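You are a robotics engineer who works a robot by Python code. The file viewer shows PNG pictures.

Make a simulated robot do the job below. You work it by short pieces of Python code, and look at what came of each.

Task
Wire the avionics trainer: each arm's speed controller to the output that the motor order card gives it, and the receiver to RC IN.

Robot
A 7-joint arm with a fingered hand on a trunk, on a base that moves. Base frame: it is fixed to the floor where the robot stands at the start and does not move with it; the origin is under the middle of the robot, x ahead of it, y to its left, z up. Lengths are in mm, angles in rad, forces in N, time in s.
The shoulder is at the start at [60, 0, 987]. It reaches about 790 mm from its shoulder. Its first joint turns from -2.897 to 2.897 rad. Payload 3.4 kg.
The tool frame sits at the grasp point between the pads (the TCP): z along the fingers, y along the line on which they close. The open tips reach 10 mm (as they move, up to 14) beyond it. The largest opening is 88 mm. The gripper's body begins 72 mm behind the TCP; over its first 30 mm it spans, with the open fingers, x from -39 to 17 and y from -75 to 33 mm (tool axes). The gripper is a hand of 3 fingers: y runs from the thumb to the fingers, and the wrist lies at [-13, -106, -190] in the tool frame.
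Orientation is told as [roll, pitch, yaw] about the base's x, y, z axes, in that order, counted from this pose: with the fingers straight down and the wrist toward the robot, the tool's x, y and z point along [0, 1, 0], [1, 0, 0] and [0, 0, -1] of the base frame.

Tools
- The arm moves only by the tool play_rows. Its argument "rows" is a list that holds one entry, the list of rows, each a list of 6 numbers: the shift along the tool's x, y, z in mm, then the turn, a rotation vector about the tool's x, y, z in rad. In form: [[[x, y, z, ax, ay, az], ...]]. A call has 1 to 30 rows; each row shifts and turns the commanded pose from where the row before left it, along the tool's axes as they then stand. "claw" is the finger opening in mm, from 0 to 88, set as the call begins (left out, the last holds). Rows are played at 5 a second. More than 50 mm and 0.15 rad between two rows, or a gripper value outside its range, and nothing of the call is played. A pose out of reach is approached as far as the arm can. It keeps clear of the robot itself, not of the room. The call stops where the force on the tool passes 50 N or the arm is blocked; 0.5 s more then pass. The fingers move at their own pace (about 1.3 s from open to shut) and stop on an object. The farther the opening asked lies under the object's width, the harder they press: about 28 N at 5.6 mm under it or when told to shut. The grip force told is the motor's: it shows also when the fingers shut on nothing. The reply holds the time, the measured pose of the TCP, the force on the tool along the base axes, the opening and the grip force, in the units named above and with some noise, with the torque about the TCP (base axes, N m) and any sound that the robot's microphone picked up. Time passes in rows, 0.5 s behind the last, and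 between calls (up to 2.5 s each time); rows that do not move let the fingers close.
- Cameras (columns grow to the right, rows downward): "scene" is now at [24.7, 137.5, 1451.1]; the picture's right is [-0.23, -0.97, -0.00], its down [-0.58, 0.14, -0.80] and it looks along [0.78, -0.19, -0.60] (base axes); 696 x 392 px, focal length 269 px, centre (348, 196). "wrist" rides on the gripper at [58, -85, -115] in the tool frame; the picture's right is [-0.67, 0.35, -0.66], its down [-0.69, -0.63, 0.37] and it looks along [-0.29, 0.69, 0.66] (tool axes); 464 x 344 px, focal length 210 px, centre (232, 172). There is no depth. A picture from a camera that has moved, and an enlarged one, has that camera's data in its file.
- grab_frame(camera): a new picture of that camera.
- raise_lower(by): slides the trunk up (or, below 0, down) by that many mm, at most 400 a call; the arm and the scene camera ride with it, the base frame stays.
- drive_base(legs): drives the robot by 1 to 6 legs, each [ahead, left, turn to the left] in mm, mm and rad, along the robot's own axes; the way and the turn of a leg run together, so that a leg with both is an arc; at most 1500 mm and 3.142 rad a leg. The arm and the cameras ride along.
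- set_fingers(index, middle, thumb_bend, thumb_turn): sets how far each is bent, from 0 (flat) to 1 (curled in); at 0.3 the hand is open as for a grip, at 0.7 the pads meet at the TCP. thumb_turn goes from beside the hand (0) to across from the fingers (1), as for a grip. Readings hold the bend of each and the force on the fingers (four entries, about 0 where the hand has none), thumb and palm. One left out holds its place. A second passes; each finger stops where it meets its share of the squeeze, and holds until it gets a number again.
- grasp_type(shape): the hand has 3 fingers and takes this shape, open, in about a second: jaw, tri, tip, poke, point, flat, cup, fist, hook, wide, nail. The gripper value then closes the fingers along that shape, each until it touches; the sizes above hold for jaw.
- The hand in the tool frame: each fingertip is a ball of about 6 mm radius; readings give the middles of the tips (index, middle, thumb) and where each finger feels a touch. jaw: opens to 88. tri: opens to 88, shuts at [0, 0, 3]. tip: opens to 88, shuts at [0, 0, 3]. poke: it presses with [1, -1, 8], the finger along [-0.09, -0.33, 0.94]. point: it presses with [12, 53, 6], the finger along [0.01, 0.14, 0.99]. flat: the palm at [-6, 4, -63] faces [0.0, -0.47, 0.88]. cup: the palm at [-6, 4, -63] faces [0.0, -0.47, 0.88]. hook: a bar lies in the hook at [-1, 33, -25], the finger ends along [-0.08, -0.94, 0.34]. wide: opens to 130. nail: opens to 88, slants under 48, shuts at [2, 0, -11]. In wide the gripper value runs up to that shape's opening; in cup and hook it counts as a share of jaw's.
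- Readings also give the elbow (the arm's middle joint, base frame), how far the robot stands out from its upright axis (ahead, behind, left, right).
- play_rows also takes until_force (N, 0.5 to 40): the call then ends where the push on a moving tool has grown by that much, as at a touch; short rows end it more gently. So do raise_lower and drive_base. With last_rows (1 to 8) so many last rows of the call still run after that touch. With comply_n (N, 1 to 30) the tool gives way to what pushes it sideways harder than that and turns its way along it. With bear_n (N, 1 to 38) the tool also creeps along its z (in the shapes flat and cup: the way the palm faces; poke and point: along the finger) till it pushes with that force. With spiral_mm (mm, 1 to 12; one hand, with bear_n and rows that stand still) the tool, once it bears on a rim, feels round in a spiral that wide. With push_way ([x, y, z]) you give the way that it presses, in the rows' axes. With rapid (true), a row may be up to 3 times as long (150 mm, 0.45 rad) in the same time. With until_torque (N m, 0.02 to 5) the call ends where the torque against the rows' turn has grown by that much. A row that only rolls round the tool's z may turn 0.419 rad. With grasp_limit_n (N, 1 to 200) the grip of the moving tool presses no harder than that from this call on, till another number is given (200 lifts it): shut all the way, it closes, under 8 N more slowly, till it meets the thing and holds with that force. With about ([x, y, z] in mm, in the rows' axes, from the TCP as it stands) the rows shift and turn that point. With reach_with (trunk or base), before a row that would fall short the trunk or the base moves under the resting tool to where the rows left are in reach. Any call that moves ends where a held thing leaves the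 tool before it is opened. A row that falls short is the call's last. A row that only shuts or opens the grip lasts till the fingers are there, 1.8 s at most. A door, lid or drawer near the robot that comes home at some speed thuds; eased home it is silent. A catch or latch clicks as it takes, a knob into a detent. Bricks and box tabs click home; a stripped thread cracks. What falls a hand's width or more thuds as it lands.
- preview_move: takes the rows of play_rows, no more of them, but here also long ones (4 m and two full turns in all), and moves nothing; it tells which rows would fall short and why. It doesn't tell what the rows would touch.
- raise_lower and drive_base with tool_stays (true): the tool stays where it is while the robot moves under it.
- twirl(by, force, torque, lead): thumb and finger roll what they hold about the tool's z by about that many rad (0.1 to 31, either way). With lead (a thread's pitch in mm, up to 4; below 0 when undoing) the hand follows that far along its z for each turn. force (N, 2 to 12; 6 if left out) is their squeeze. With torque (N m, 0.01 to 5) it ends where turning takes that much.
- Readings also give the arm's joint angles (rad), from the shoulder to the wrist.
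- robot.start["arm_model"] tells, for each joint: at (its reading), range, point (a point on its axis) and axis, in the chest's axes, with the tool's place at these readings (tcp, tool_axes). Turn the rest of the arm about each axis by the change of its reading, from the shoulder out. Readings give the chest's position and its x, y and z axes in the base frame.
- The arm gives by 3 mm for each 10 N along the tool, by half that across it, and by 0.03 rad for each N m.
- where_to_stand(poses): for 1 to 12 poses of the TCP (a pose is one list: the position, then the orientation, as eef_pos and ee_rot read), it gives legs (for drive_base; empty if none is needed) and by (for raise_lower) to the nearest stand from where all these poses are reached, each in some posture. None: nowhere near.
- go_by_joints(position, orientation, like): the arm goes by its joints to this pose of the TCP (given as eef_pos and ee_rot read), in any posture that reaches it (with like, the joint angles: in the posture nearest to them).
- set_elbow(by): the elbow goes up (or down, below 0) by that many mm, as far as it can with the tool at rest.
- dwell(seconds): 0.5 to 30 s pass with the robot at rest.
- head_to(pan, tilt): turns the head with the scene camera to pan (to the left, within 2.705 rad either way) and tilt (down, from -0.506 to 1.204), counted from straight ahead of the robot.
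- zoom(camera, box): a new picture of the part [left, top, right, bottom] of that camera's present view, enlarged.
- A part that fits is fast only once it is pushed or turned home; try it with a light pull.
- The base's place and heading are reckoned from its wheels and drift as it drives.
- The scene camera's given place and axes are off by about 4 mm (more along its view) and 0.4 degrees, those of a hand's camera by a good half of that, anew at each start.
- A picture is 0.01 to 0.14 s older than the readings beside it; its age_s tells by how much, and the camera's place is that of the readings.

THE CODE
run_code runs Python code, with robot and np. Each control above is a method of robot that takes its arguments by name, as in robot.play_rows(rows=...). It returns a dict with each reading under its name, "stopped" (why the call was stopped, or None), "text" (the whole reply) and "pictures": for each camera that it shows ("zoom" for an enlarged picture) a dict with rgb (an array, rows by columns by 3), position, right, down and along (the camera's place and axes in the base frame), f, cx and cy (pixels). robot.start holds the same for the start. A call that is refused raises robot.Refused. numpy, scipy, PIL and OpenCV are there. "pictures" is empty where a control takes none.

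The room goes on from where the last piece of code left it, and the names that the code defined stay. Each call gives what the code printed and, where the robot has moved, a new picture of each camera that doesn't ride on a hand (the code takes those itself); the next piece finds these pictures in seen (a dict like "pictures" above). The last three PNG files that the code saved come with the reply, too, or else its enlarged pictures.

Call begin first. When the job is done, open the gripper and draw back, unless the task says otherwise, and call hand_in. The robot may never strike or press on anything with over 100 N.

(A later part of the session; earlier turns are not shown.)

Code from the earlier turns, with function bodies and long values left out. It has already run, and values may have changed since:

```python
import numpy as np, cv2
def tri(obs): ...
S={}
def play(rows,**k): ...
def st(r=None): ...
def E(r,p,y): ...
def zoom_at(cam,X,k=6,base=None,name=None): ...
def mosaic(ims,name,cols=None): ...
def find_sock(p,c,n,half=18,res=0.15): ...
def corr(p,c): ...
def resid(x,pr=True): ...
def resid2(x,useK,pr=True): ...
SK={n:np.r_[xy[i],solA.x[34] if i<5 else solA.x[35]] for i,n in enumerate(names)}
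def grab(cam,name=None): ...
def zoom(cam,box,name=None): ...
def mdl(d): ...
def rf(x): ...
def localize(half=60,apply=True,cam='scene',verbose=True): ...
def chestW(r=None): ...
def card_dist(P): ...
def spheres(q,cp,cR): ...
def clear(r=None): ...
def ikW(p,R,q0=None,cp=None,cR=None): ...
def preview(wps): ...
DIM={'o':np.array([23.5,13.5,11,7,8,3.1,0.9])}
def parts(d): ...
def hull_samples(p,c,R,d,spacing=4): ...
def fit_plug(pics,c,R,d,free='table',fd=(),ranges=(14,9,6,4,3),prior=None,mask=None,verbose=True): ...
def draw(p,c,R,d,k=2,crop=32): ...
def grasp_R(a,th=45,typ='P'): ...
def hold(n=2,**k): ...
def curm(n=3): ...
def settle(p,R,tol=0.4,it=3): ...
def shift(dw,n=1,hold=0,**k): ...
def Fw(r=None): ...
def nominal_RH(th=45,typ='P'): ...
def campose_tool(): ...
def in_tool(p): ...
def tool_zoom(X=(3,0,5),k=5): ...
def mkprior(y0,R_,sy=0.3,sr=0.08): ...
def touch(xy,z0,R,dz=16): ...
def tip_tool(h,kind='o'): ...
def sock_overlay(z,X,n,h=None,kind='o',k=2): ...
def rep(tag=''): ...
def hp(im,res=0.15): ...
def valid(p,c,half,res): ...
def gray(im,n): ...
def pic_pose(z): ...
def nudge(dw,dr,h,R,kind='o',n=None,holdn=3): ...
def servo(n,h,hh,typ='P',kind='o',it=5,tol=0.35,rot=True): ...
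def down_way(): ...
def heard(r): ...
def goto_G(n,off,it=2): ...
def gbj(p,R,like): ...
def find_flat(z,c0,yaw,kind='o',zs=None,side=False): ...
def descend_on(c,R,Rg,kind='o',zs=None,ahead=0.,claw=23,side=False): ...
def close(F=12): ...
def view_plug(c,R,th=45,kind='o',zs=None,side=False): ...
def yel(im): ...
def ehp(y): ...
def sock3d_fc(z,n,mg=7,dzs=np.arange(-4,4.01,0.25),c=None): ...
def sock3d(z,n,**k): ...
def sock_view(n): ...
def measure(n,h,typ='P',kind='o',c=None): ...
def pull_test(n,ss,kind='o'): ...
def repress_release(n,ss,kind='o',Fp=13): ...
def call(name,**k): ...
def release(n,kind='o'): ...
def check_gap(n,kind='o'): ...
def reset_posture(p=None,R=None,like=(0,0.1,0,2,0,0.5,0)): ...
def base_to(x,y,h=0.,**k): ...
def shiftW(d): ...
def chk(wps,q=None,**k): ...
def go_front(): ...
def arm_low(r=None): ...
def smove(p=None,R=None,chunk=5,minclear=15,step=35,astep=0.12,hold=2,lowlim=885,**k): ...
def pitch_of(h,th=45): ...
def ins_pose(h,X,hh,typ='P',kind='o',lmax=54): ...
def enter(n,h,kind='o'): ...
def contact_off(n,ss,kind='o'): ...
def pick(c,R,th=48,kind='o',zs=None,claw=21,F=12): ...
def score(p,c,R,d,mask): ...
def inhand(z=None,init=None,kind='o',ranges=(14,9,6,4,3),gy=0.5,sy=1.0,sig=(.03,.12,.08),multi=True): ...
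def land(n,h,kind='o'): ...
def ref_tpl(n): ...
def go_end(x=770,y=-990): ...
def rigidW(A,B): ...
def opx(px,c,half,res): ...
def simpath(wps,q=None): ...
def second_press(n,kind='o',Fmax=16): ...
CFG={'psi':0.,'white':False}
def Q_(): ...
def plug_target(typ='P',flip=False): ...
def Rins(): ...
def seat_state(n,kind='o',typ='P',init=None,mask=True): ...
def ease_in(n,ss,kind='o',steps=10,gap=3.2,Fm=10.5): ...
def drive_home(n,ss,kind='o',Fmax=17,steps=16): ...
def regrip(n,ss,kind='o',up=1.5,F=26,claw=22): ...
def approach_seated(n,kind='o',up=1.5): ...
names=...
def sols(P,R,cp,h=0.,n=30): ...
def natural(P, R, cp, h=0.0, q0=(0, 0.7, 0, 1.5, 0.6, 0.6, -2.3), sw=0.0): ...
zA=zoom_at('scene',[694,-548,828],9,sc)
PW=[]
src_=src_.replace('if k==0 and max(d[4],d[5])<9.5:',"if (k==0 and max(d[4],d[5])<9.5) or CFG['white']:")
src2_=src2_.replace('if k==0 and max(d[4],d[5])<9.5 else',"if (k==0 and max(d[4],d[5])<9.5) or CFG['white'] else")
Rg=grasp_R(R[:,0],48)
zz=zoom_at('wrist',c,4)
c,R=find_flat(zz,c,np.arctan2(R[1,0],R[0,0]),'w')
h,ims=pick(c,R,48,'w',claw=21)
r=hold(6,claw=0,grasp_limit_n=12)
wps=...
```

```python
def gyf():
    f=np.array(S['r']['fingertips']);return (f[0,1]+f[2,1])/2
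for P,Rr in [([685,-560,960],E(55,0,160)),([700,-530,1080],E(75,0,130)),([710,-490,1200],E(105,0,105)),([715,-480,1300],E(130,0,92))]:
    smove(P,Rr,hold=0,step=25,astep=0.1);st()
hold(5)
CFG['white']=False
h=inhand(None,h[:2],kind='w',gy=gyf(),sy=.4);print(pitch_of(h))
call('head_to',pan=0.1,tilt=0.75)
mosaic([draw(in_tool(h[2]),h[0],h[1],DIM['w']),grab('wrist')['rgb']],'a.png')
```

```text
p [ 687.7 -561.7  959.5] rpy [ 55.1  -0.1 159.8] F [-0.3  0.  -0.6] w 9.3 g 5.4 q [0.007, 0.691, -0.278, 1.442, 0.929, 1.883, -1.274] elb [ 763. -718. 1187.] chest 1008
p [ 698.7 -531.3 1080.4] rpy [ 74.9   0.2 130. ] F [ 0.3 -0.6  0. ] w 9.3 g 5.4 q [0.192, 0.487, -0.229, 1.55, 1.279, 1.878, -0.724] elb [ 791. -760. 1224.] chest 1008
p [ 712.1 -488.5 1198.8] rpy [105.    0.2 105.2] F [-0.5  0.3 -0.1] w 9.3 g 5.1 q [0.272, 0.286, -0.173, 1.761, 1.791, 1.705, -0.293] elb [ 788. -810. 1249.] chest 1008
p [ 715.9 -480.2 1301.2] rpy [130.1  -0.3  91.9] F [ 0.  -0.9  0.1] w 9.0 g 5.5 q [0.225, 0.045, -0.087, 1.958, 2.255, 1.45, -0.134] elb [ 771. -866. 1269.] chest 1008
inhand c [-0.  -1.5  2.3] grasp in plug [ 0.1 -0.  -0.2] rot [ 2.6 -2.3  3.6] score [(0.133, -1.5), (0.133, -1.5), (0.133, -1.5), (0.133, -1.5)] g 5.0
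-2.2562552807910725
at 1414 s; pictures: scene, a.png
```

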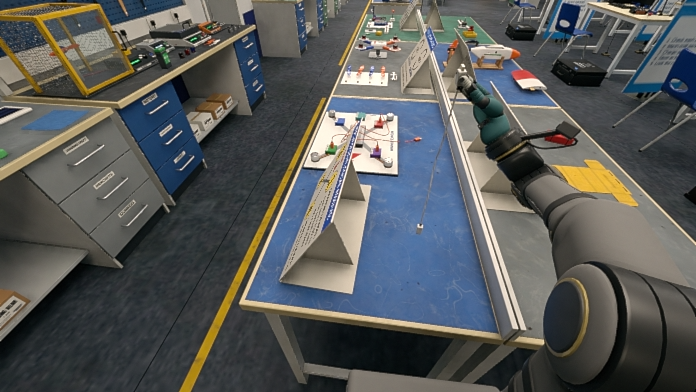

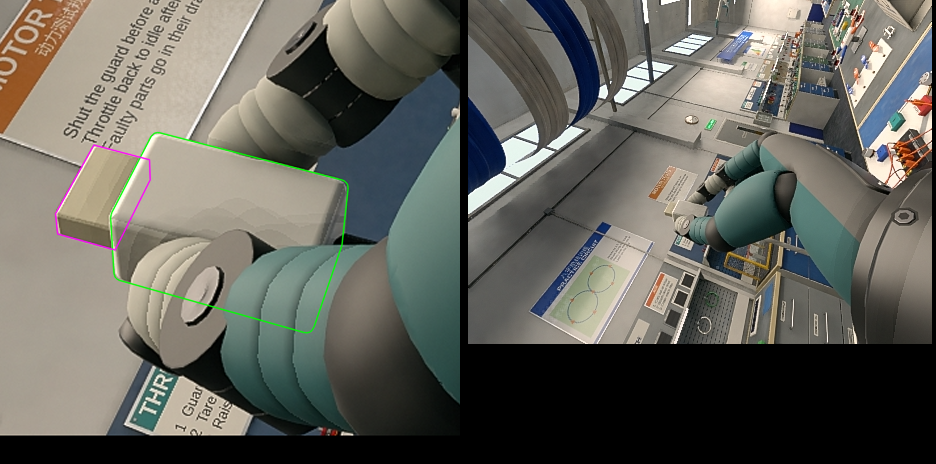

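```python
call('raise_lower',by=25.)
cp=chestW()[0];base_to(cp[0],-1270,np.pi/2)
base_to(-220,-1270,0.)
base_to(-220,120,0.)
call('head_to',pan=-0.1,tilt=0.72);st()
localize(80);localize(25);print(chestW()[0]);st()
h=inhand(None,h[:2],kind='w',gy=gyf(),sy=.4);print(pitch_of(h))
mosaic([draw(in_tool(h[2]),h[0],h[1],DIM['w'])],'a.png')
```

```text
base [  758. -1269.  1033.] 1.598
base [ -217. -1273.  1033.] 0.022
base [-227.  138. 1032.] 0.004
p [ 261.8  175.4 1326.3] rpy [130.1  -0.2   1. ] F [-0.6 -0.4 -1.1] w 9.0 g 5.2 q [0.229, 0.044, -0.084, 1.957, 2.255, 1.449, -0.134] elb [-122.  127. 1293.] chest 1032
loc n 16 / 16 rot -0.0064 shift at FC [ 30.7 -31.2] rms 0.38
loc n 16 / 16 rot 0.0002 shift at FC [ 0. -0.] rms 0.36
[-195.507  111.237 1032.2  ]
p [ 293.2  145.6 1326.3] rpy [130.1  -0.2   0.6] F [-0.6 -0.4 -1.1] w 9.0 g 5.2 q [0.229, 0.044, -0.084, 1.957, 2.255, 1.449, -0.134] elb [ -91.  100. 1293.] chest 1032
inhand c [ 0.3 -1.9  1.5] grasp in plug [ 0.4 -0.5 -1. ] rot [ 1.1 -1.2  3. ] score [(0.13, -1.9), (0.131, -1.9), (0.133, -1.9), (0.133, -1.9)] g 5.2
-1.181544735760673
at 1436 s; pictures: scene, a.png
```

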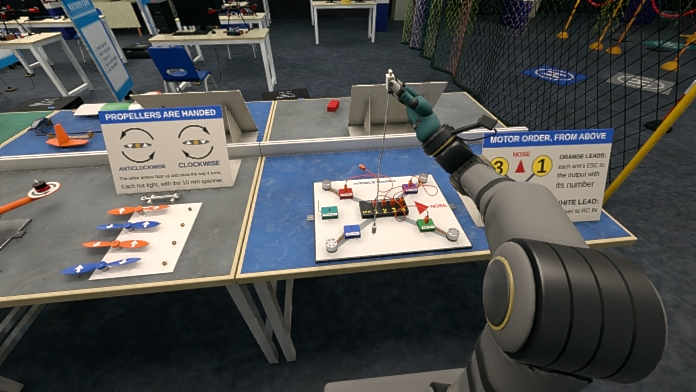

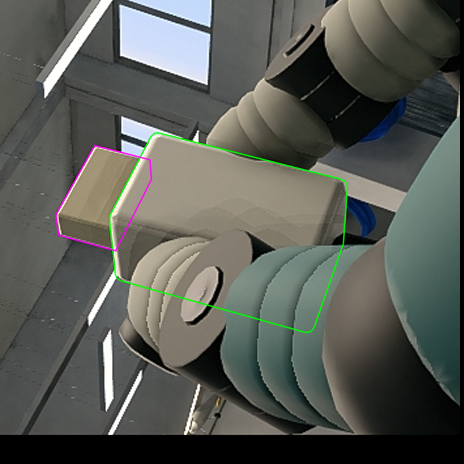

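```python
scA=grab('scene');zantA=zoom_at('scene',[500,295,850],8,scA)
smove([310,300,1345],E(125,0,0));st()
base_to(40,90);localize(40);call('head_to',pan=0.0,tilt=0.72);st()
scB=grab('scene');zantB=zoom_at('scene',[500,295,850],7,scB)
wps=[([765,305,1290],E(115,0,-25)),([765,305,1207],E(108,0,-32)),([735,268,1185],E(95,0,-32)),([680,230,1150],E(75,0,-25)),([605,200,1090],E(40,0,-15)),([535,172,1020],E(0,0,-5)),([483,148,945],E(-45,0,1))]
simpath(wps)
mosaic([zantA['rgb'],zantB['rgb']],'a.png')
```

```text
p [ 311.5  299.7 1344.3] rpy [124.8   0.1  -0.1] F [-0.4 -0.1  0.5] w 8.9 g 5.3 q [0.009, 0.014, 0.126, 1.885, 2.41, 1.058, -0.384] elb [ -99.  115. 1294.] chest 1032
base [  41.   94. 1033.] 0.002
loc n 14 / 14 rot -0.0008 shift at FC [-0.2 -2. ] rms 0.2
p [ 546.7  281.8 1344.1] rpy [124.9   0.    0.1] F [-0.3  0.   0. ] w 8.9 g 5.6 q [0.009, 0.014, 0.126, 1.885, 2.41, 1.058, -0.384] elb [ 138.   97. 1293.] chest 1033
   True [-0.16  0.72  0.09  1.    2.69  0.52 -0.89]
   False [ 0.27  0.86  0.88  1.24  2.81  0.55 -1.82]
   True [-0.07  0.49  0.12  1.49  2.74  0.5  -1.2 ]
   True [ 0.16  0.28  0.22  1.69  1.9   0.42 -0.67]
   True [0.05 0.11 0.08 1.77 0.72 0.51 0.03]
   True [-0.12  0.    0.1   1.95 -0.34  0.59  0.54]
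   True [-0.35  0.19  0.24  2.16 -1.3   1.03  1.17]
at 1449 s; pictures: scene, a.png
```

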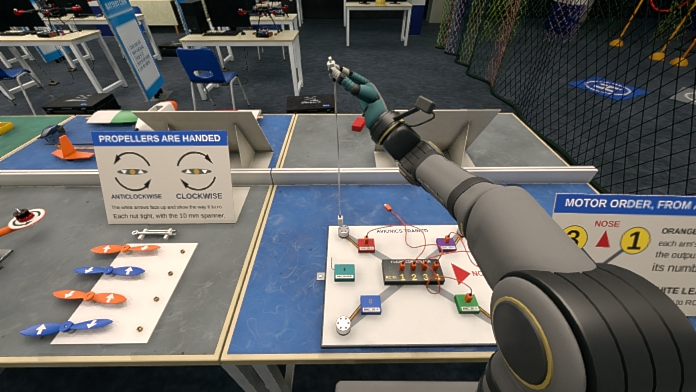

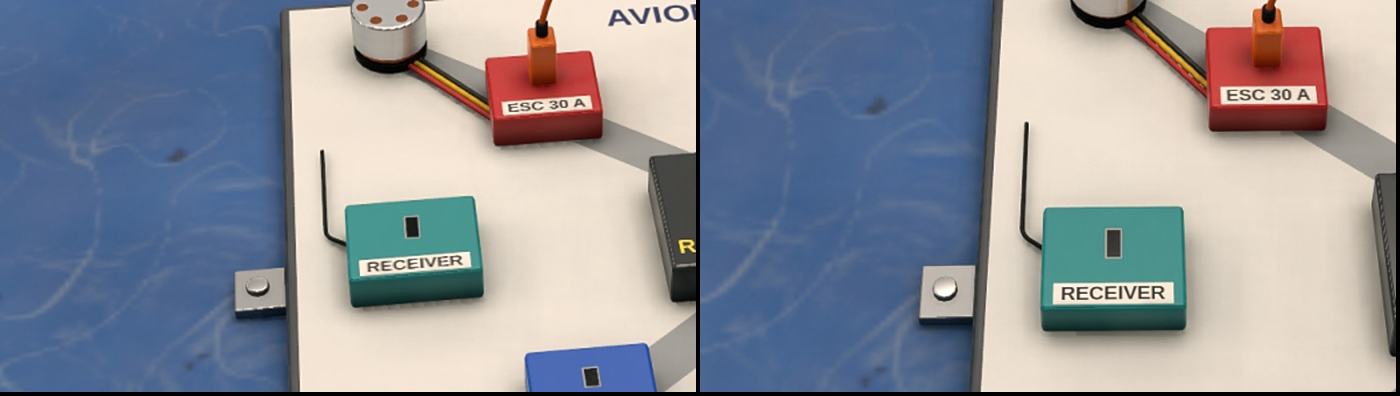

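```python
print(tri([(zantA,322,151),(zantB,327,123)]),tri([(zantA,327,236),(zantB,323,231)]),tri([(zantA,412,227),(zantB,413.5,243)]))
wps=[([765,300,1290],E(112,0,-18)),([765,300,1207],E(100,0,-24)),([738,266,1187],E(90,0,-28)),([680,230,1150],E(72,0,-25)),([605,200,1090],E(40,0,-15)),([535,172,1020],E(0,0,-5)),([483,148,945],E(-45,0,1))]
simpath(wps)
```

```text
(array([548.237, 306.739, 833.052]), [array([0.3, 0. ]), array([-0.3, -0. ])]) (array([497.829, 305.595, 828.805]), [array([-0.2, -0. ]), array([0.2, 0. ])]) (array([479.402, 268.411, 848.902]), [array([0.1, 0. ]), array([-0.1, -0. ])])
   True [-0.1   0.76  0.09  0.9   2.3   0.55 -0.51]
   True [-0.15  0.68  0.02  1.17  2.44  0.53 -0.8 ]
   True [-0.14  0.49 -0.02  1.42  2.37  0.47 -0.84]
   True [-0.06  0.27 -0.03  1.66  1.78  0.43 -0.53]
   True [-0.16  0.11 -0.15  1.77  0.76  0.52 -0.  ]
   True [-0.35  0.   -0.13  1.95 -0.34  0.59  0.54]
   True [-0.57  0.19  0.01  2.16 -1.27  0.99  1.15]
at 1449 s; pictures: none, as the robot has not moved
```

```python
smove([660,300,1335],E(120,0,-8),hold=0,step=20);smove(*wps[0],step=15);call('dwell',seconds=3);st()
smove([765,300,1225],E(102,0,-23),step=12);call('dwell',seconds=2);st()
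sc=grab('scene');i1=zoom_at('scene',[765,300,860],5,sc)['rgb']
smove(*wps[1],step=6,astep=0.03,hold=2);i2=zoom_at('scene',[765,300,860],5)['rgb']
smove(*wps[2],step=8,astep=0.05,hold=3);i3=zoom_at('scene',[765,300,860],5)['rgb'];st()
mosaic([i1,i2,i3],'a.png',2)
```

```text
p [ 765.5  300.1 1288.2] rpy [112.    0.2 -18.2] F [ 0.6 -0.8 -1.5] w 9.7 g 5.7 q [-0.105, 0.754, 0.087, 0.902, 2.295, 0.55, -0.499] elb [ 303.  115. 1196.] chest 1033
p [ 764.9  299.7 1224.2] rpy [101.9  -0.2 -23.1] F [0.3 0.4 0.5] w 9.7 g 6.0 q [-0.138, 0.682, 0.035, 1.129, 2.409, 0.529, -0.747] elb [ 289.  121. 1211.] chest 1033
p [ 736.3  267.3 1189.7] rpy [ 89.8  -0.1 -27.7] F [-0.3 -0.2  1.1] w 10.8 g 5.6 q [-0.134, 0.489, -0.021, 1.417, 2.347, 0.463, -0.826] elb [ 250.  116. 1245.] chest 1033
at 1468 s; pictures: scene, a.png
```

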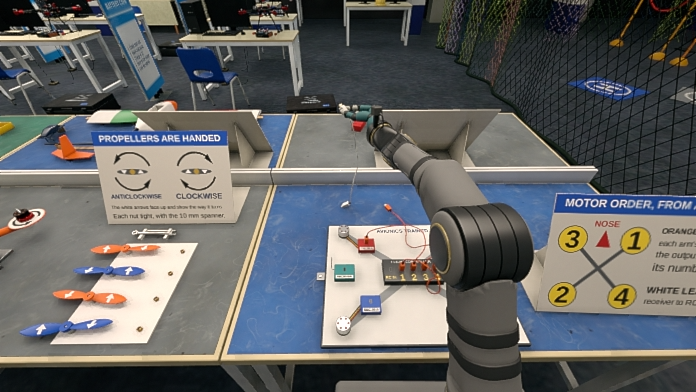

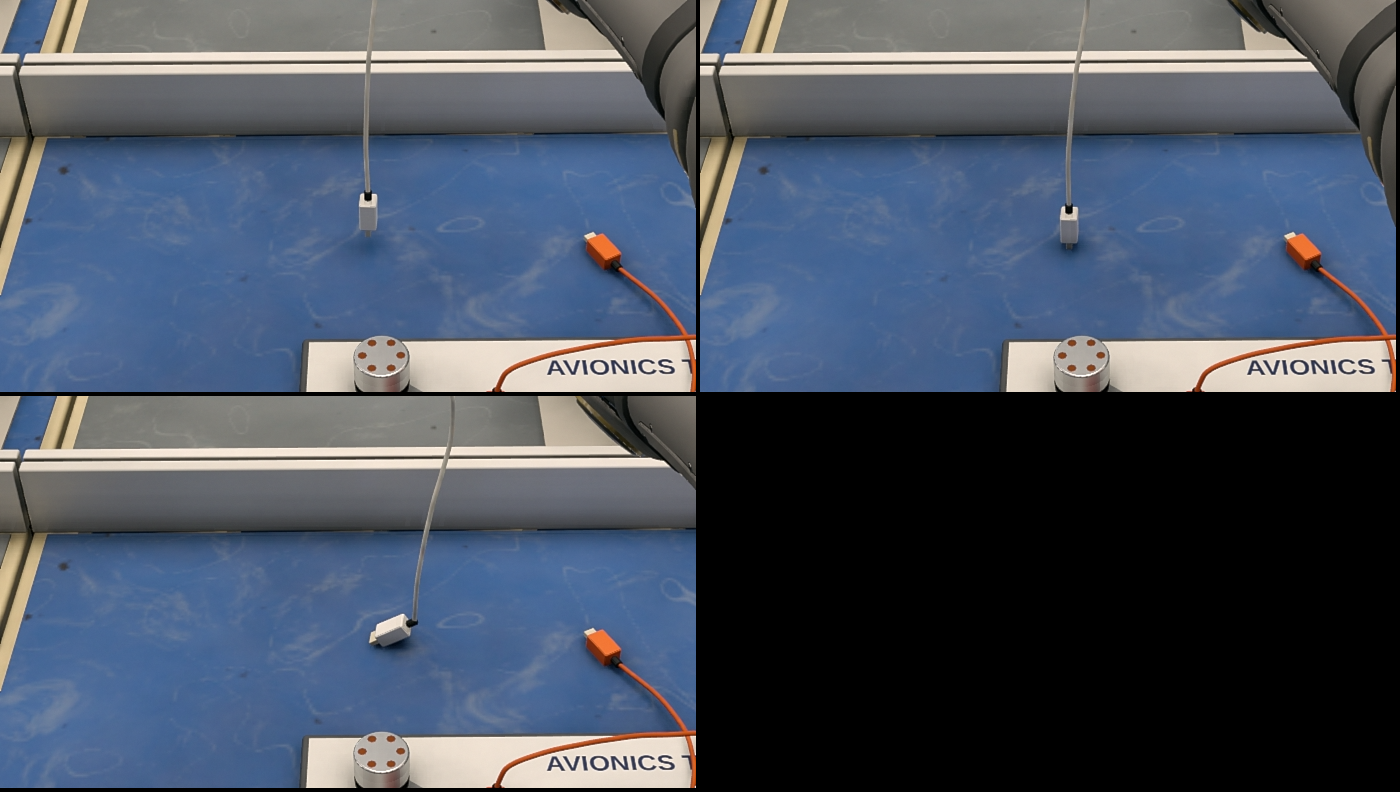

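```python
for P,Rr in [([690,225,1145],E(72,0,-25)),([610,185,1080],E(40,0,-15)),([540,160,1015],E(0,0,-5)),([490,145,955],E(-42,0,1))]:
    smove(P,Rr,hold=0,step=20,astep=0.09);st()
hold(3)
h=inhand(None,h[:2],kind='w',gy=gyf(),sy=.4);print(pitch_of(h))
sc=grab('scene');z1=zoom_at('scene',[620,200,860],3,sc)
mosaic([draw(in_tool(h[2]),h[0],h[1],DIM['w']),grab('wrist')['rgb'],z1['rgb']],'a.png',2)
```

```text
p [ 690.4  225.8 1144.9] rpy [ 72.1   0.3 -25.6] F [-0.1  0.2 -0.1] w 9.1 g 5.3 q [-0.051, 0.311, -0.03, 1.625, 1.778, 0.429, -0.52] elb [ 214.  100. 1271.] chest 1033
p [ 610.4  182.3 1079.2] rpy [ 39.9  -0.1 -14.6] F [-0.   0.2  0. ] w 9.0 g 4.6 q [-0.129, 0.136, -0.171, 1.772, 0.846, 0.538, -0.119] elb [ 171.   95. 1287.] chest 1033
p [ 540.   160.  1014.7] rpy [ 0.  -0.2 -5.3] F [-0.3 -0.1  0.1] w 9.1 g 5.4 q [-0.356, 0.019, -0.168, 1.951, -0.311, 0.565, 0.496] elb [ 137.  100. 1291.] chest 1033
p [489.  145.7 953.2] rpy [-42.1   0.    1.2] F [ 0.6 -0.5  0.1] w 9.1 g 5.2 q [-0.571, 0.152, -0.033, 2.149, -1.225, 0.937, 1.096] elb [ 167.  131. 1286.] chest 1033
inhand c [-0.  -1.7  2.6] grasp in plug [-0.1 -0.5  0.1] rot [ 2.3 -7.8  3.9] score [(0.087, -1.7), (0.087, -1.7), (0.087, -1.8), (0.088, -1.7)] g 5.7
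-7.810473229316258
at 1481 s; pictures: scene, a.png
```

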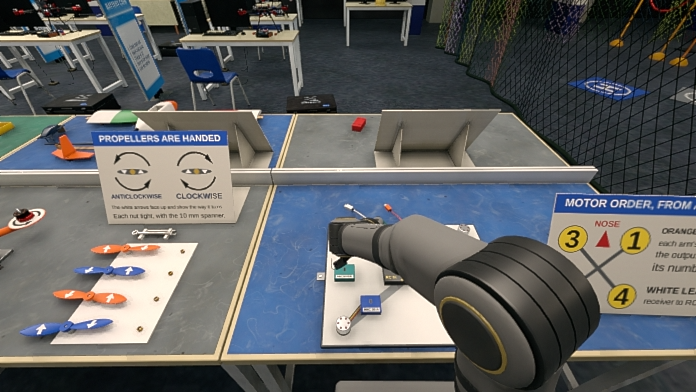

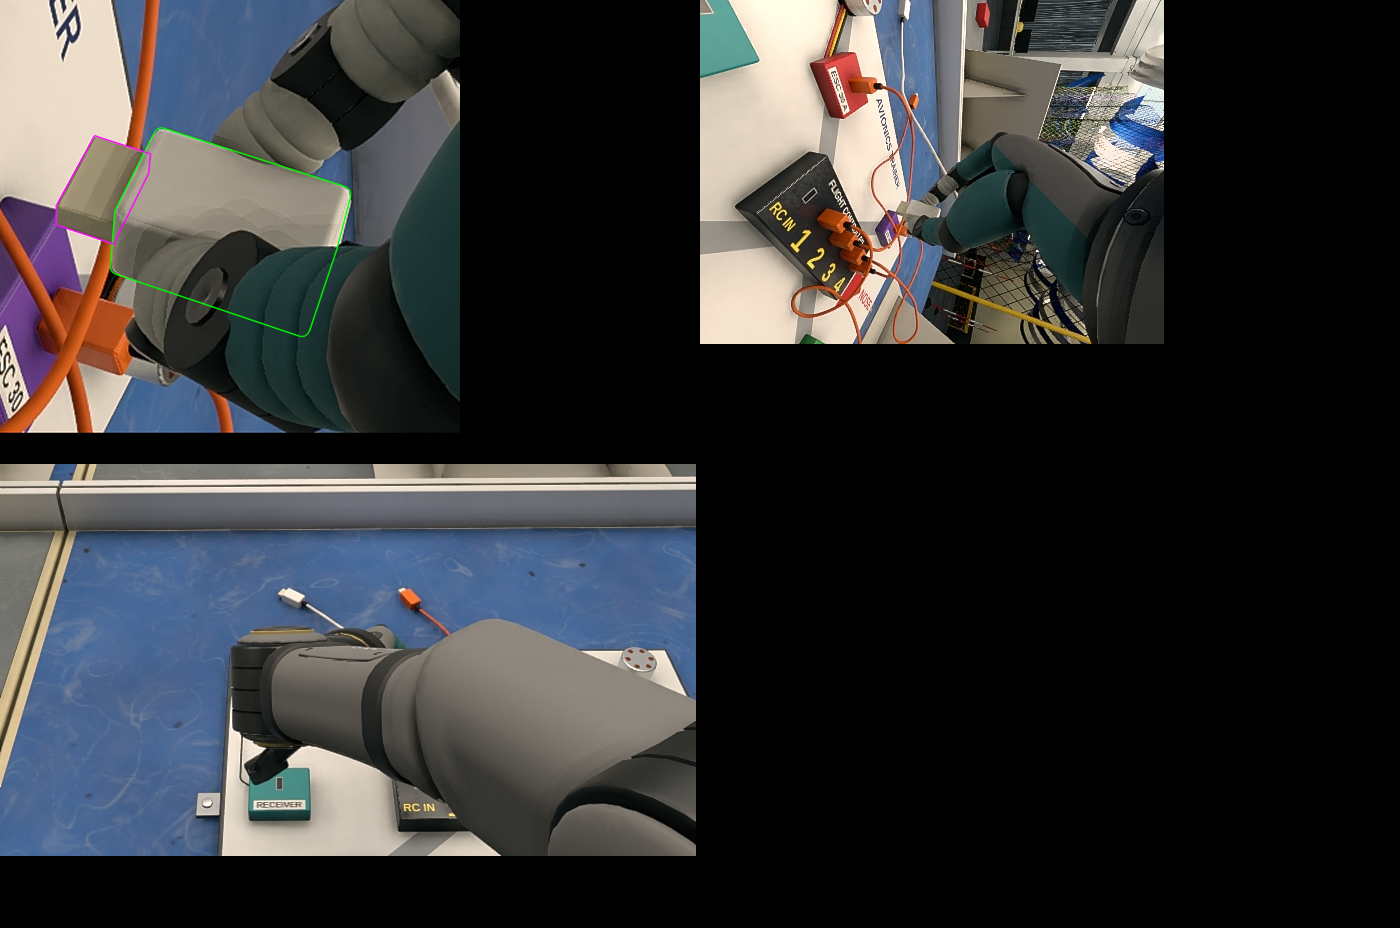

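```python
n='RC';kind='w'
P,Rr=ins_pose(h,SK[n],32,kind=kind);smove(P,Rr,step=15,astep=0.06);st()
h=inhand(None,h[:2],kind=kind,gy=gyf(),sy=.3)
P,Rr=ins_pose(h,SK[n],14,kind=kind);smove(P,Rr,step=10,astep=0.06,hold=3);st()
h=inhand(None,h[:2],kind=kind,gy=gyf(),sy=.3);print(gyf())
e,er,s,z,X,p,R=measure(n,h,'P',kind)
mosaic([sock_overlay(z,X,n,h,kind),draw(in_tool(h[2]),h[0],h[1],DIM[kind])],'a.png')
```

```text
p [476.5 144.8 905.7] rpy [-53.1  -3.8   3.7] F [-0.1  0.3  0.8] w 9.1 g 5.3 q [-0.656, 0.34, -0.023, 2.231, -1.475, 1.072, 1.41] elb [ 196.  166. 1267.] chest 1033
inhand c [-0.  -1.7  2.7] grasp in plug [-0.2 -0.4  0.2] rot [ 1.6 -7.7  3.5] score [(0.151, -1.7), (0.152, -1.6), (0.152, -1.6), (0.152, -1.6)] g 5.3
p [481.2 146.1 889.2] rpy [-52.3  -3.3   3.6] F [0.7 0.3 0.1] w 10.1 g 4.9 q [-0.653, 0.4, -0.026, 2.211, -1.492, 1.054, 1.449] elb [ 207.  172. 1262.] chest 1033
inhand c [ 0.  -2.2  2.2] grasp in plug [ 0.2 -0.3 -0.2] rot [ 1.5 -8.   4.1] score [(0.127, -2.2), (0.127, -2.2), (0.127, -2.2), (0.128, -2.2)] g 4.9
-1.9499999999999993
  e [ 1.68 -0.06 14.54] rot [0.6 0.8 0.5] s 0.63 sock-map [-0.5  2.1  0.3]
at 1484 s; pictures: scene, a.png
```

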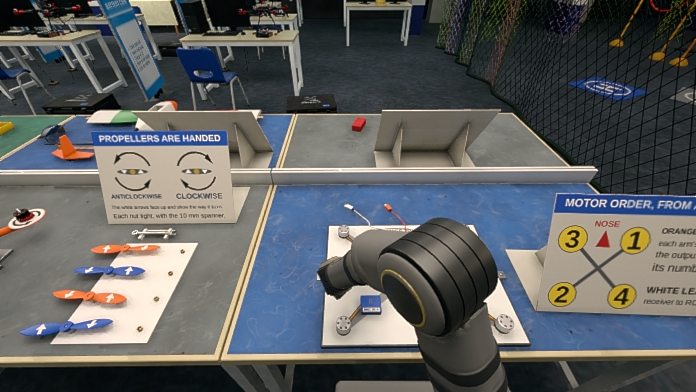

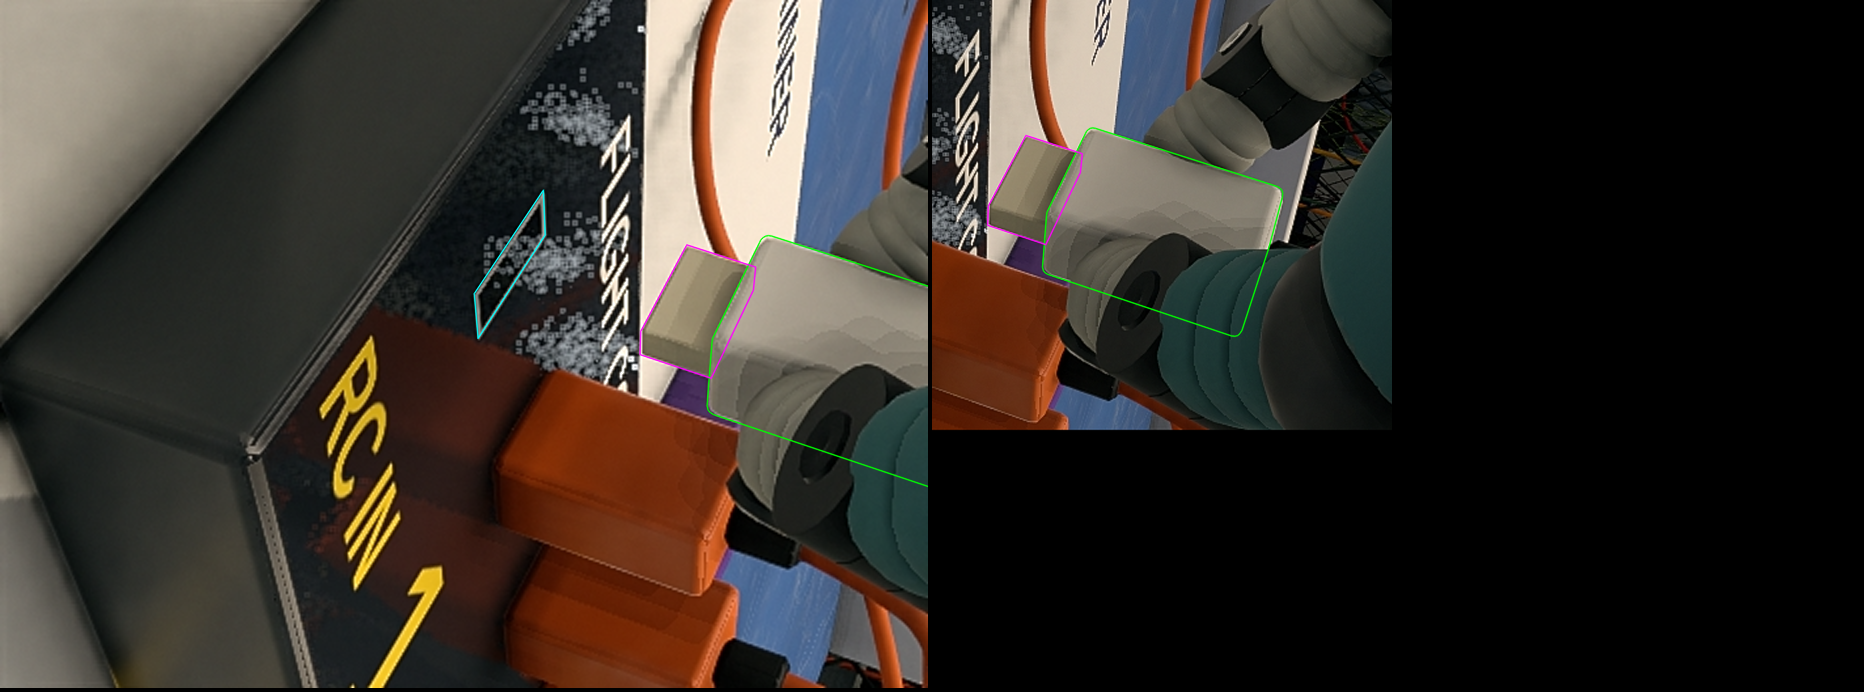

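```python
def sock_view(n):
    if n=='RC': return zoom_at('wrist',SK[n]+[-17,-2,0],2.6)
    return zoom_at('wrist',SK[n]+[-14,10,0],2.6) if n in names_[:5] else zoom_at('wrist',SK[n]-[9,0,0],4)
names_=['RC','1','2','3','4','red','pur','grn','blu','rx'];print(names[:12])
```

```text
['ray', 'hit', 'proj', 'tri', 'save', 'pose_base', 'goto_base', 'to_robot', 'rpy2R', 'R2rpy', 'Rx', 'Ry']
at 1484 s; pictures: none, as the robot has not moved
```

```python
names=list(names_)
e,er,s,z,X,p,R=measure(n,h,'P',kind)
e,z,X=servo(n,h,7,kind=kind,it=4);st()
h=inhand(None,h[:2],kind=kind,gy=gyf(),sy=.3);print(gyf())
e,er,s,z,X,p,R=measure(n,h,'P',kind)
mosaic([sock_overlay(z,X,n,h,kind),draw(in_tool(h[2]),h[0],h[1],DIM[kind])],'a.png')
```

```text
e [ 0.92  0.82 15.09] rot [0.6 0.8 0.5] s 0.96 sock-map [ 0.2  1.2 -0.3]
  e [ 0.92  0.81 15.09] rot [0.6 0.8 0.5] s 0.96 sock-map [ 0.2  1.2 -0.3]
  e [-0.42 -0.27  6.92] rot [-0.   0.3 -0.2] s 0.94 sock-map [0.7 1.  0.6]
  e [0.19 0.67 6.72] rot [ 0.   0.2 -0.2] s 0.94 sock-map [ 0.1  1.3 -0.9]
  e [-0.34 -0.17  6.58] rot [ 0.1  0.2 -0.2] s 0.94 sock-map [ 0.4  1.6 -1. ]
p [480.1 144.7 880.7] rpy [-53.   -3.8   3. ] F [0.2 0.6 0.1] w 10.1 g 5.5 q [-0.66, 0.438, -0.028, 2.206, -1.503, 1.07, 1.489] elb [ 214.  178. 1253.] chest 1033
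inhand c [-0.  -2.2  2.2] grasp in plug [ 0.2 -0.2 -0.2] rot [ 0.8 -8.5  4.5] score [(0.129, -2.2), (0.13, -2.2), (0.13, -2.3), (0.13, -2.3)] g 5.5
-1.9499999999999993
  e [-0.46 -0.09  6.6 ] rot [0.5 0.6 0.5] s 0.94 sock-map [ 0.4  1.6 -1. ]
at 1487 s; pictures: scene, a.png
```

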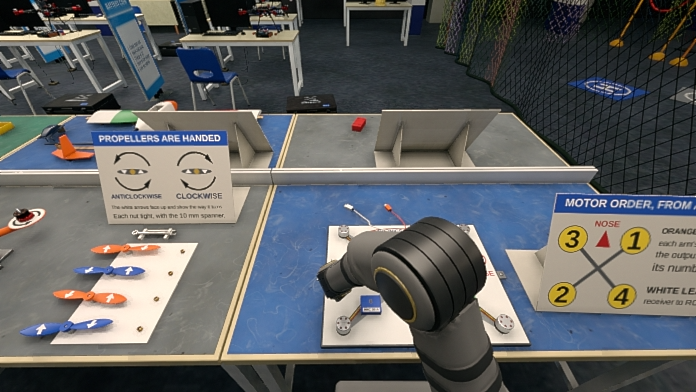

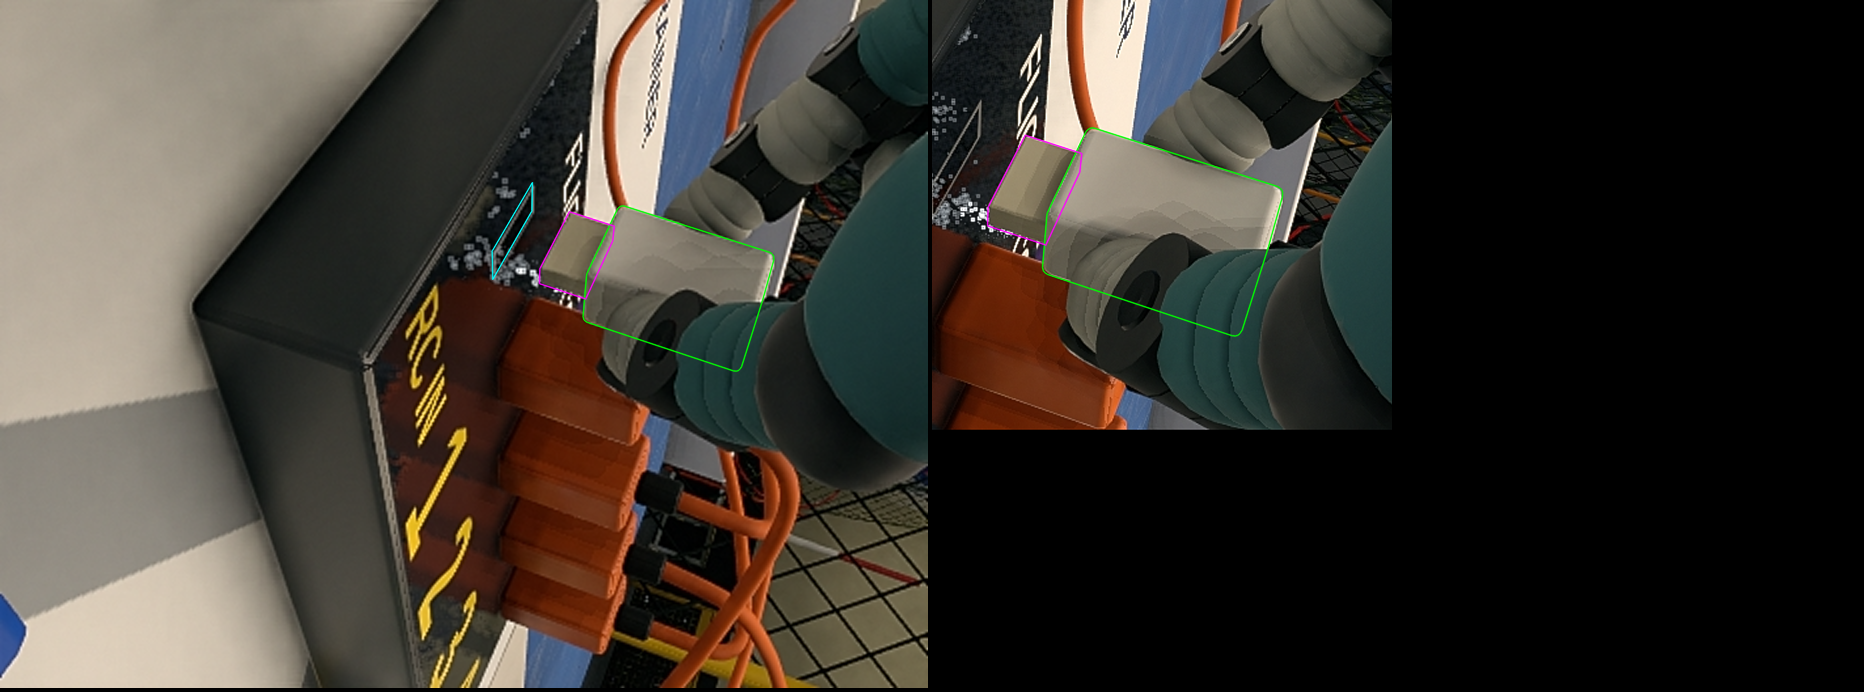

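```python
ss,e,hc,oi=land(n,h,kind);st()
zz=zoom_at('wrist',SK[n]+[0,0,4],9)
mosaic([ss['im'],oi,zz['rgb']],'a.png')
```

```text
e [-0.46 -0.09  6.6 ] rot [0.5 0.6 0.5] s 0.94 sock-map [ 0.4  1.6 -1. ]
  e [0.4  0.46 2.22] rot [0.5 0.7 0.5] s 0.92 sock-map [0.6 2.  2. ]
  e [ 0.24 -1.08  1.85] rot [0.4 0.7 0.5] s 0.9 sock-map [0.7 2.6 0.1]
  e [ 0.12 -0.52  2.52] rot [0.4 0.7 0.6] s 0.92 sock-map [-0.2  2.7  0.7]
  e [ 0.1  -0.29  1.13] rot [0.3 0.7 0.5] s 0.91 sock-map [-1.3  2.3  0.2]
STOPPED play_rows stopped in row 5: the force on the tool changed by as much as was aske
  gap 5.7 c-X [ 0.5 -0.5 17.3] tilt [3.  0.4 0.2] G-X [ 1.5  0.4 18. ] s 0.9 q 0.03 F [-0.3  0.1  2.5] g 9.0
p [478.3 146.4 874. ] rpy [-53.1  -3.8   3. ] F [-0.   0.7  2.6] w 9.0 g 9.0 q [-0.663, 0.463, -0.026, 2.201, -1.508, 1.072, 1.513] elb [ 215.  180. 1252.] chest 1033
at 1493 s; pictures: scene, a.png
```

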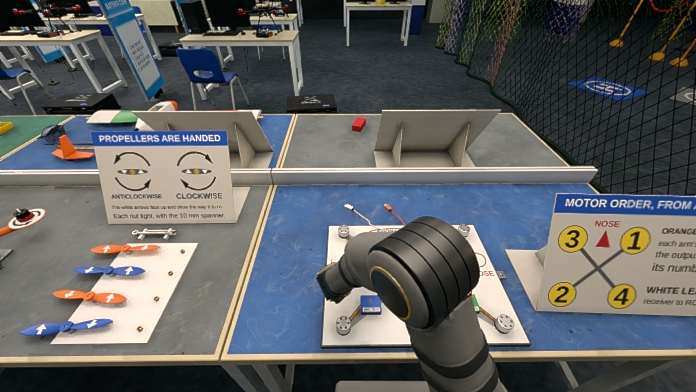

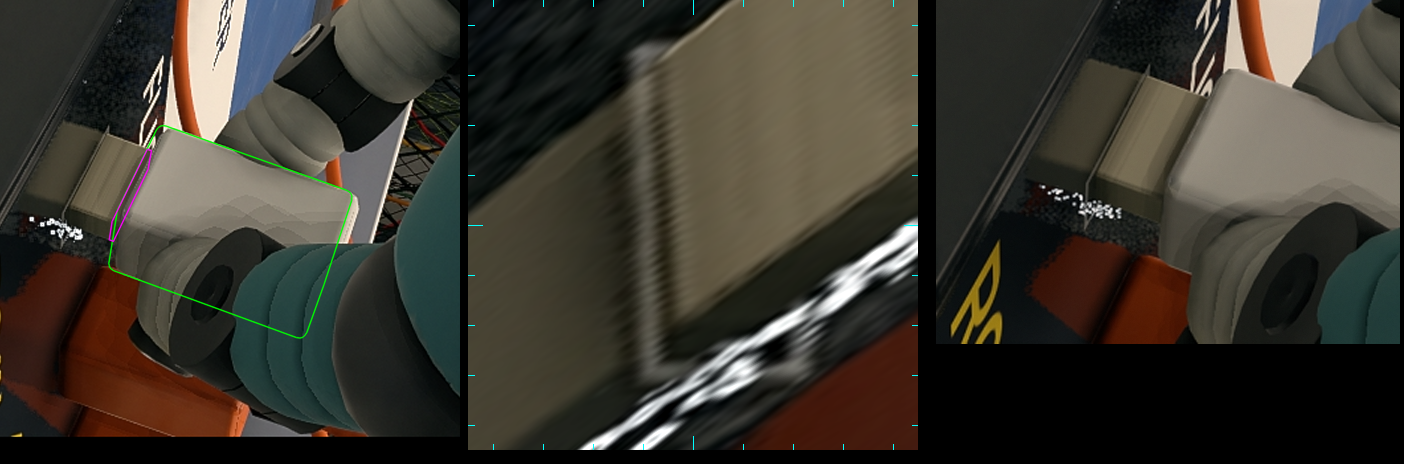

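```python
def ease2(n,ss,kind='o',steps=12,gap=3.8,Fm=11.5):
    ims=[ss['im']];Q=Q_()
    for i in range(steps):
        if ss['F'][2]>Fm or ss['gap']<gap or ss['G'][2]<ss['gap']+6.5:break
        t=ss['t'];F=Q.T@ss['F']
        r=shift(Q@[np.clip(-0.08*(t[1]-0.5)+0.15*F[0],-.6,.6),np.clip(0.10*(t[0]-0.3)+0.25*F[1],-.7,.7),-1.0 if F[2]<7 else (-0.6 if F[2]<9.5 else -0.2)],hold=3)
        ss=seat_state(n,kind,init=ss['h']);ims.append(ss['im'])
    return ss,ims
ss,ims=ease2(n,ss,kind,steps=9);st()
zz=zoom_at('wrist',SK[n]+[0,0,8],7)
mosaic([ims[len(ims)//2],ims[-1],zz['rgb']],'a.png')
```

```text
gap 6.5 c-X [ 0.9  1.  18.2] tilt [-2.3  2.  -0.2] G-X [ 1.9  0.3 17.6] s 0.9 q 0.03 F [-0.9  0.3  3. ] g 12.0
  gap 6.3 c-X [-0.2  1.2 17.9] tilt [-2.6 -1.2  0.5] G-X [ 1.2  1.2 16.7] s 0.89 q 0.06 F [-0.3 -0.2  3.2] g 12.2
  gap 6.2 c-X [-0.5  1.2 17.9] tilt [-2.8 -2.2  0.2] G-X [ 1.5  0.6 16.5] s 0.89 q 0.05 F [-1.1  0.5  4.4] g 12.3
  gap 6.1 c-X [-0.2  1.2 17.8] tilt [-3.1 -1.2  0.1] G-X [ 1.8  0.5 15.9] s 0.89 q 0.02 F [-1.3  0.6  6. ] g 12.0
  gap 5.9 c-X [-0.1  1.1 17.5] tilt [-2.9 -0.4  0.4] G-X [ 1.5  0.8 15.5] s 0.87 q 0.04 F [-2.1  1.   8.4] g 11.6
  gap 5.4 c-X [ 0.2  0.4 17.1] tilt [-1.1  0.7  0.4] G-X [ 1.6  0.3 15. ] s 0.85 q 0.04 F [-2.1  1.4  9.5] g 11.8
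  gap 4.2 c-X [ 0.5  1.8 15.9] tilt [-5.5  2.   0.7] G-X [ 0.5  1.5 14.7] s 0.87 q 0.06 F [-0.8  0.6  8.2] g 11.6
  gap 4.0 c-X [ 0.1  1.2 15.7] tilt [-3.7  0.5  0.7] G-X [ 0.6  1.2 14. ] s 0.87 q 0.05 F [-1.4  0.6  8.8] g 11.8
  gap 3.5 c-X [-0.   0.5 15.2] tilt [-1.7  0.3  0.3] G-X [ 0.8  0.  13.3] s 0.83 q 0.04 F [-0.7  0.7  8.8] g 12.1
p [477.1 146.8 870.4] rpy [-53.1  -4.    3. ] F [-1.1  0.7  8.8] w 8.8 g 12.1 q [-0.667, 0.478, -0.026, 2.199, -1.515, 1.073, 1.531] elb [ 217.  183. 1251.] chest 1034
at 1502 s; pictures: scene, a.png
```

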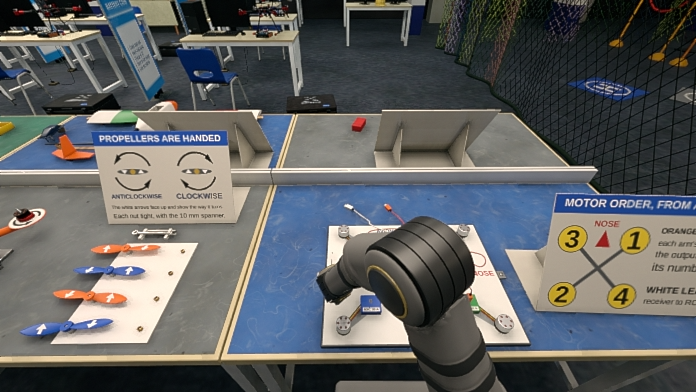

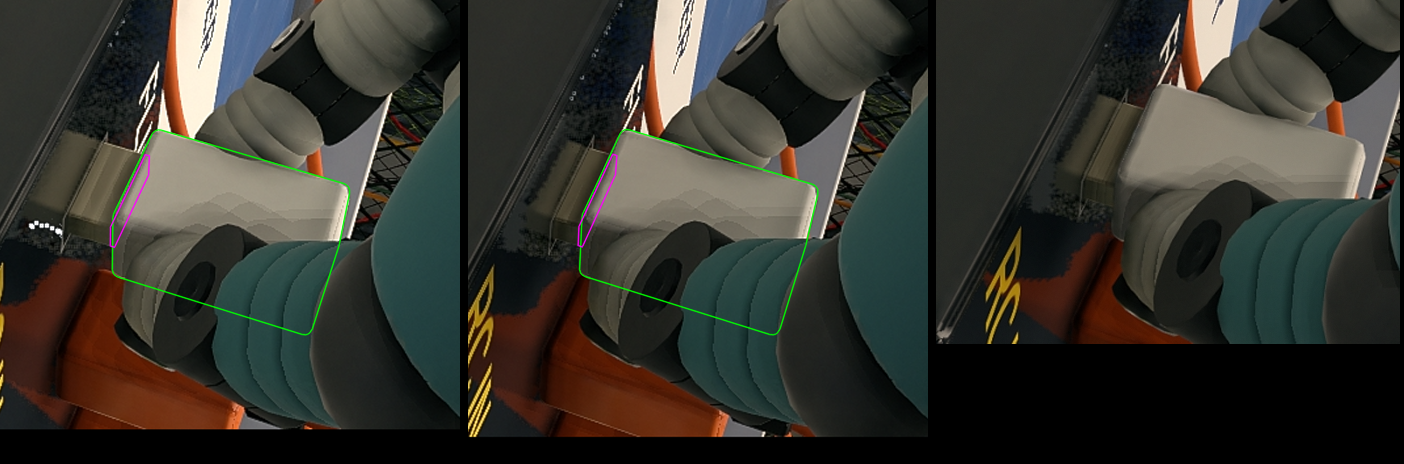

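```python
ss['off'][:2]*=0.5
ss,im0=regrip(n,ss,kind,claw=23);st()
ss,ims=drive_home(n,ss,kind);st()
mosaic([im0,ims[0],ims[-1]],'a.png')
```

```text
regrip dG [-1.1 -0.1  2.1]
  regrip dG [0.3 0.1 1.9]
  gap 3.6 c-X [ 0.4 -0.6 15.3] tilt [ 2.5  2.5 -0.6] G-X [ 0.5 -0.  16.6] s 0.96 q 0.09 F [ 0.2 -0.4 -0.1] g 0.0
  gap 3.5 c-X [ 0.4 -0.5 15.2] tilt [ 2.4  1.3 -0.4] G-X [ 0.6 -0.  16.5] s 0.97 q 0.07 F [ 0.4 -0.2  0. ] g 26.3
p [477.8 144.2 872.4] rpy [-44.9  -0.2   1.6] F [ 0.9 -0.6  0.2] w 6.2 g 26.3 q [-0.593, 0.377, -0.019, 2.213, -1.433, 0.925, 1.436] elb [ 208.  166. 1261.] chest 1033
  gap 3.5 c-X [ 0.3 -0.4 15.2] tilt [ 2.2  1.3 -0.3] G-X [ 0.7 -0.2 16. ] s 0.96 q 0.05 F [0.9 0.3 2.3] g 25.8
  gap 3.5 c-X [ 0.4 -0.5 15.2] tilt [ 2.4  1.6 -0.2] G-X [ 0.7 -0.2 15.9] s 0.96 q 0.06 F [0.8 0.3 3.2] g 25.7
  gap 4.2 c-X [ 0.4  1.4 15.8] tilt [-3.8  0.8  0.5] G-X [ 1.1  1.2 15. ] s 0.96 q 0.06 F [ 1.9 -0.1  6.1] g 26.3
  gap 3.6 c-X [ 0.5  1.  15.3] tilt [-2.6  2.3  1.2] G-X [ 1.6  0.3 13.7] s 0.97 q 0.05 F [2.  0.5 6.3] g 25.8
   >> ['heard: snap'] t 1515.1
  gap 1.0 c-X [ 0.5  0.4 12.6] tilt [-1.   1.9  1. ] G-X [ 0.9  0.1 12.4] s 0.95 q 0.05 F [1.5 0.5 7.2] g 25.7
  gap 0.8 c-X [ 0.6  0.4 12.5] tilt [-1.3  2.2  0.8] G-X [ 0.9  0.2 11.9] s 0.96 q 0.04 F [0.6 1.3 9.8] g 26.3
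  gap 0.8 c-X [ 0.6  0.4 12.5] tilt [-1.3  2.   0.6] G-X [ 0.8  0.3 11.9] s 0.96 q 0.03 F [-0.   0.7 10.8] g 25.9
  gap 0.5 c-X [ 0.9 -0.2 12.2] tilt [1.5 4.  0.8] G-X [ 0.8  0.2 11.3] s 0.95 q 0.03 F [ 0.   0.5 14.4] g 26.2
  gap 0.1 c-X [ 0.5 -0.3 11.8] tilt [1.8 2.2 0.6] G-X [ 1.  -0.2 10.7] s 0.96 q 0.02 F [-0.4  0.3 17. ] g 25.8
  gap 0.1 c-X [ 0.7 -0.7 11.8] tilt [3.5 3.8 0.6] G-X [1.  0.2 9.2] s 0.95 q 0.04 F [-0.3  1.2 17.8] g 26.4
p [478.7 144.9 865.6] rpy [-45.   -0.8   1.5] F [-0.3  1.7 18.1] w 7.0 g 26.4 q [-0.599, 0.408, -0.023, 2.208, -1.456, 0.929, 1.477] elb [ 210.  170. 1259.] chest 1033
at 1520 s; pictures: scene, a.png
```

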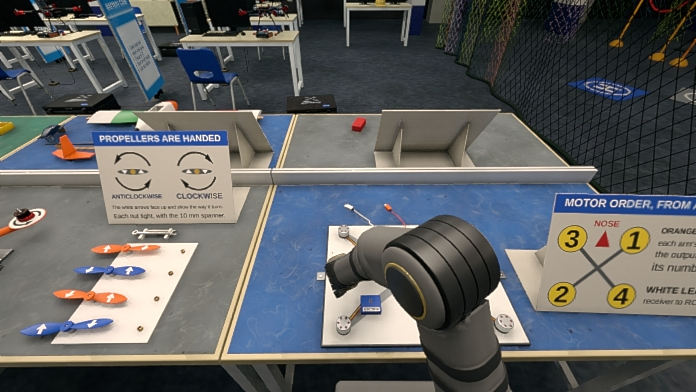

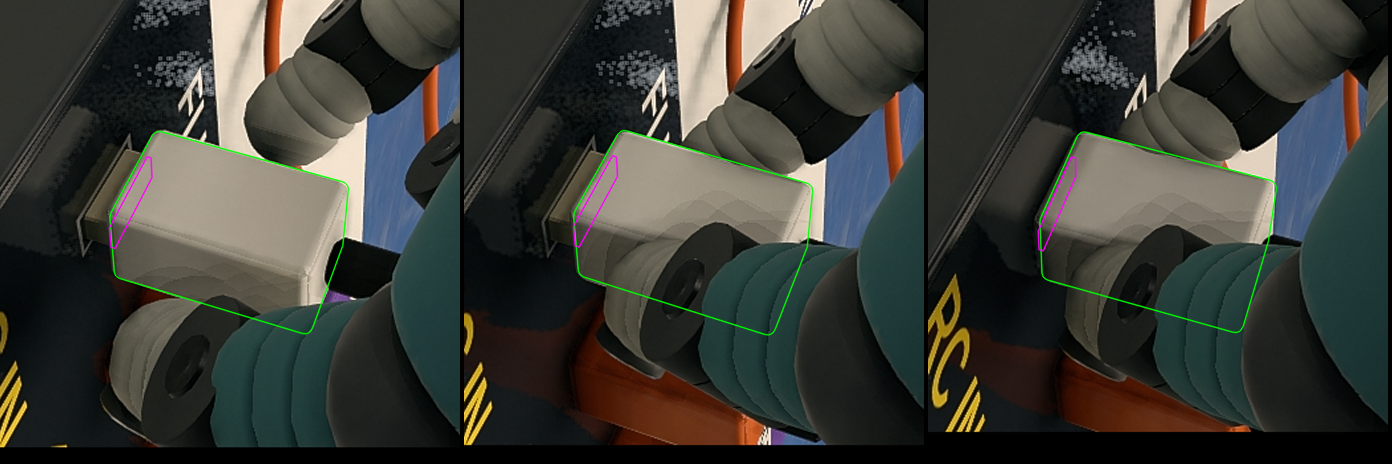

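```python
z,im=release(n,kind);st();wr=grab('wrist')
mosaic([im,z['rgb'],wr['rgb']],'a.png')
```

```text
released gap 0.4 0.96 0.06
p [478.  155.7 882.2] rpy [-45.    0.    1.7] F [ 0.5 -0.5  0.6] w 23.5 g 0.1 q [-0.604, 0.36, -0.002, 2.189, -1.384, 0.951, 1.384] elb [ 202.  163. 1262.] chest 1033
at 1527 s; pictures: scene, a.png
```

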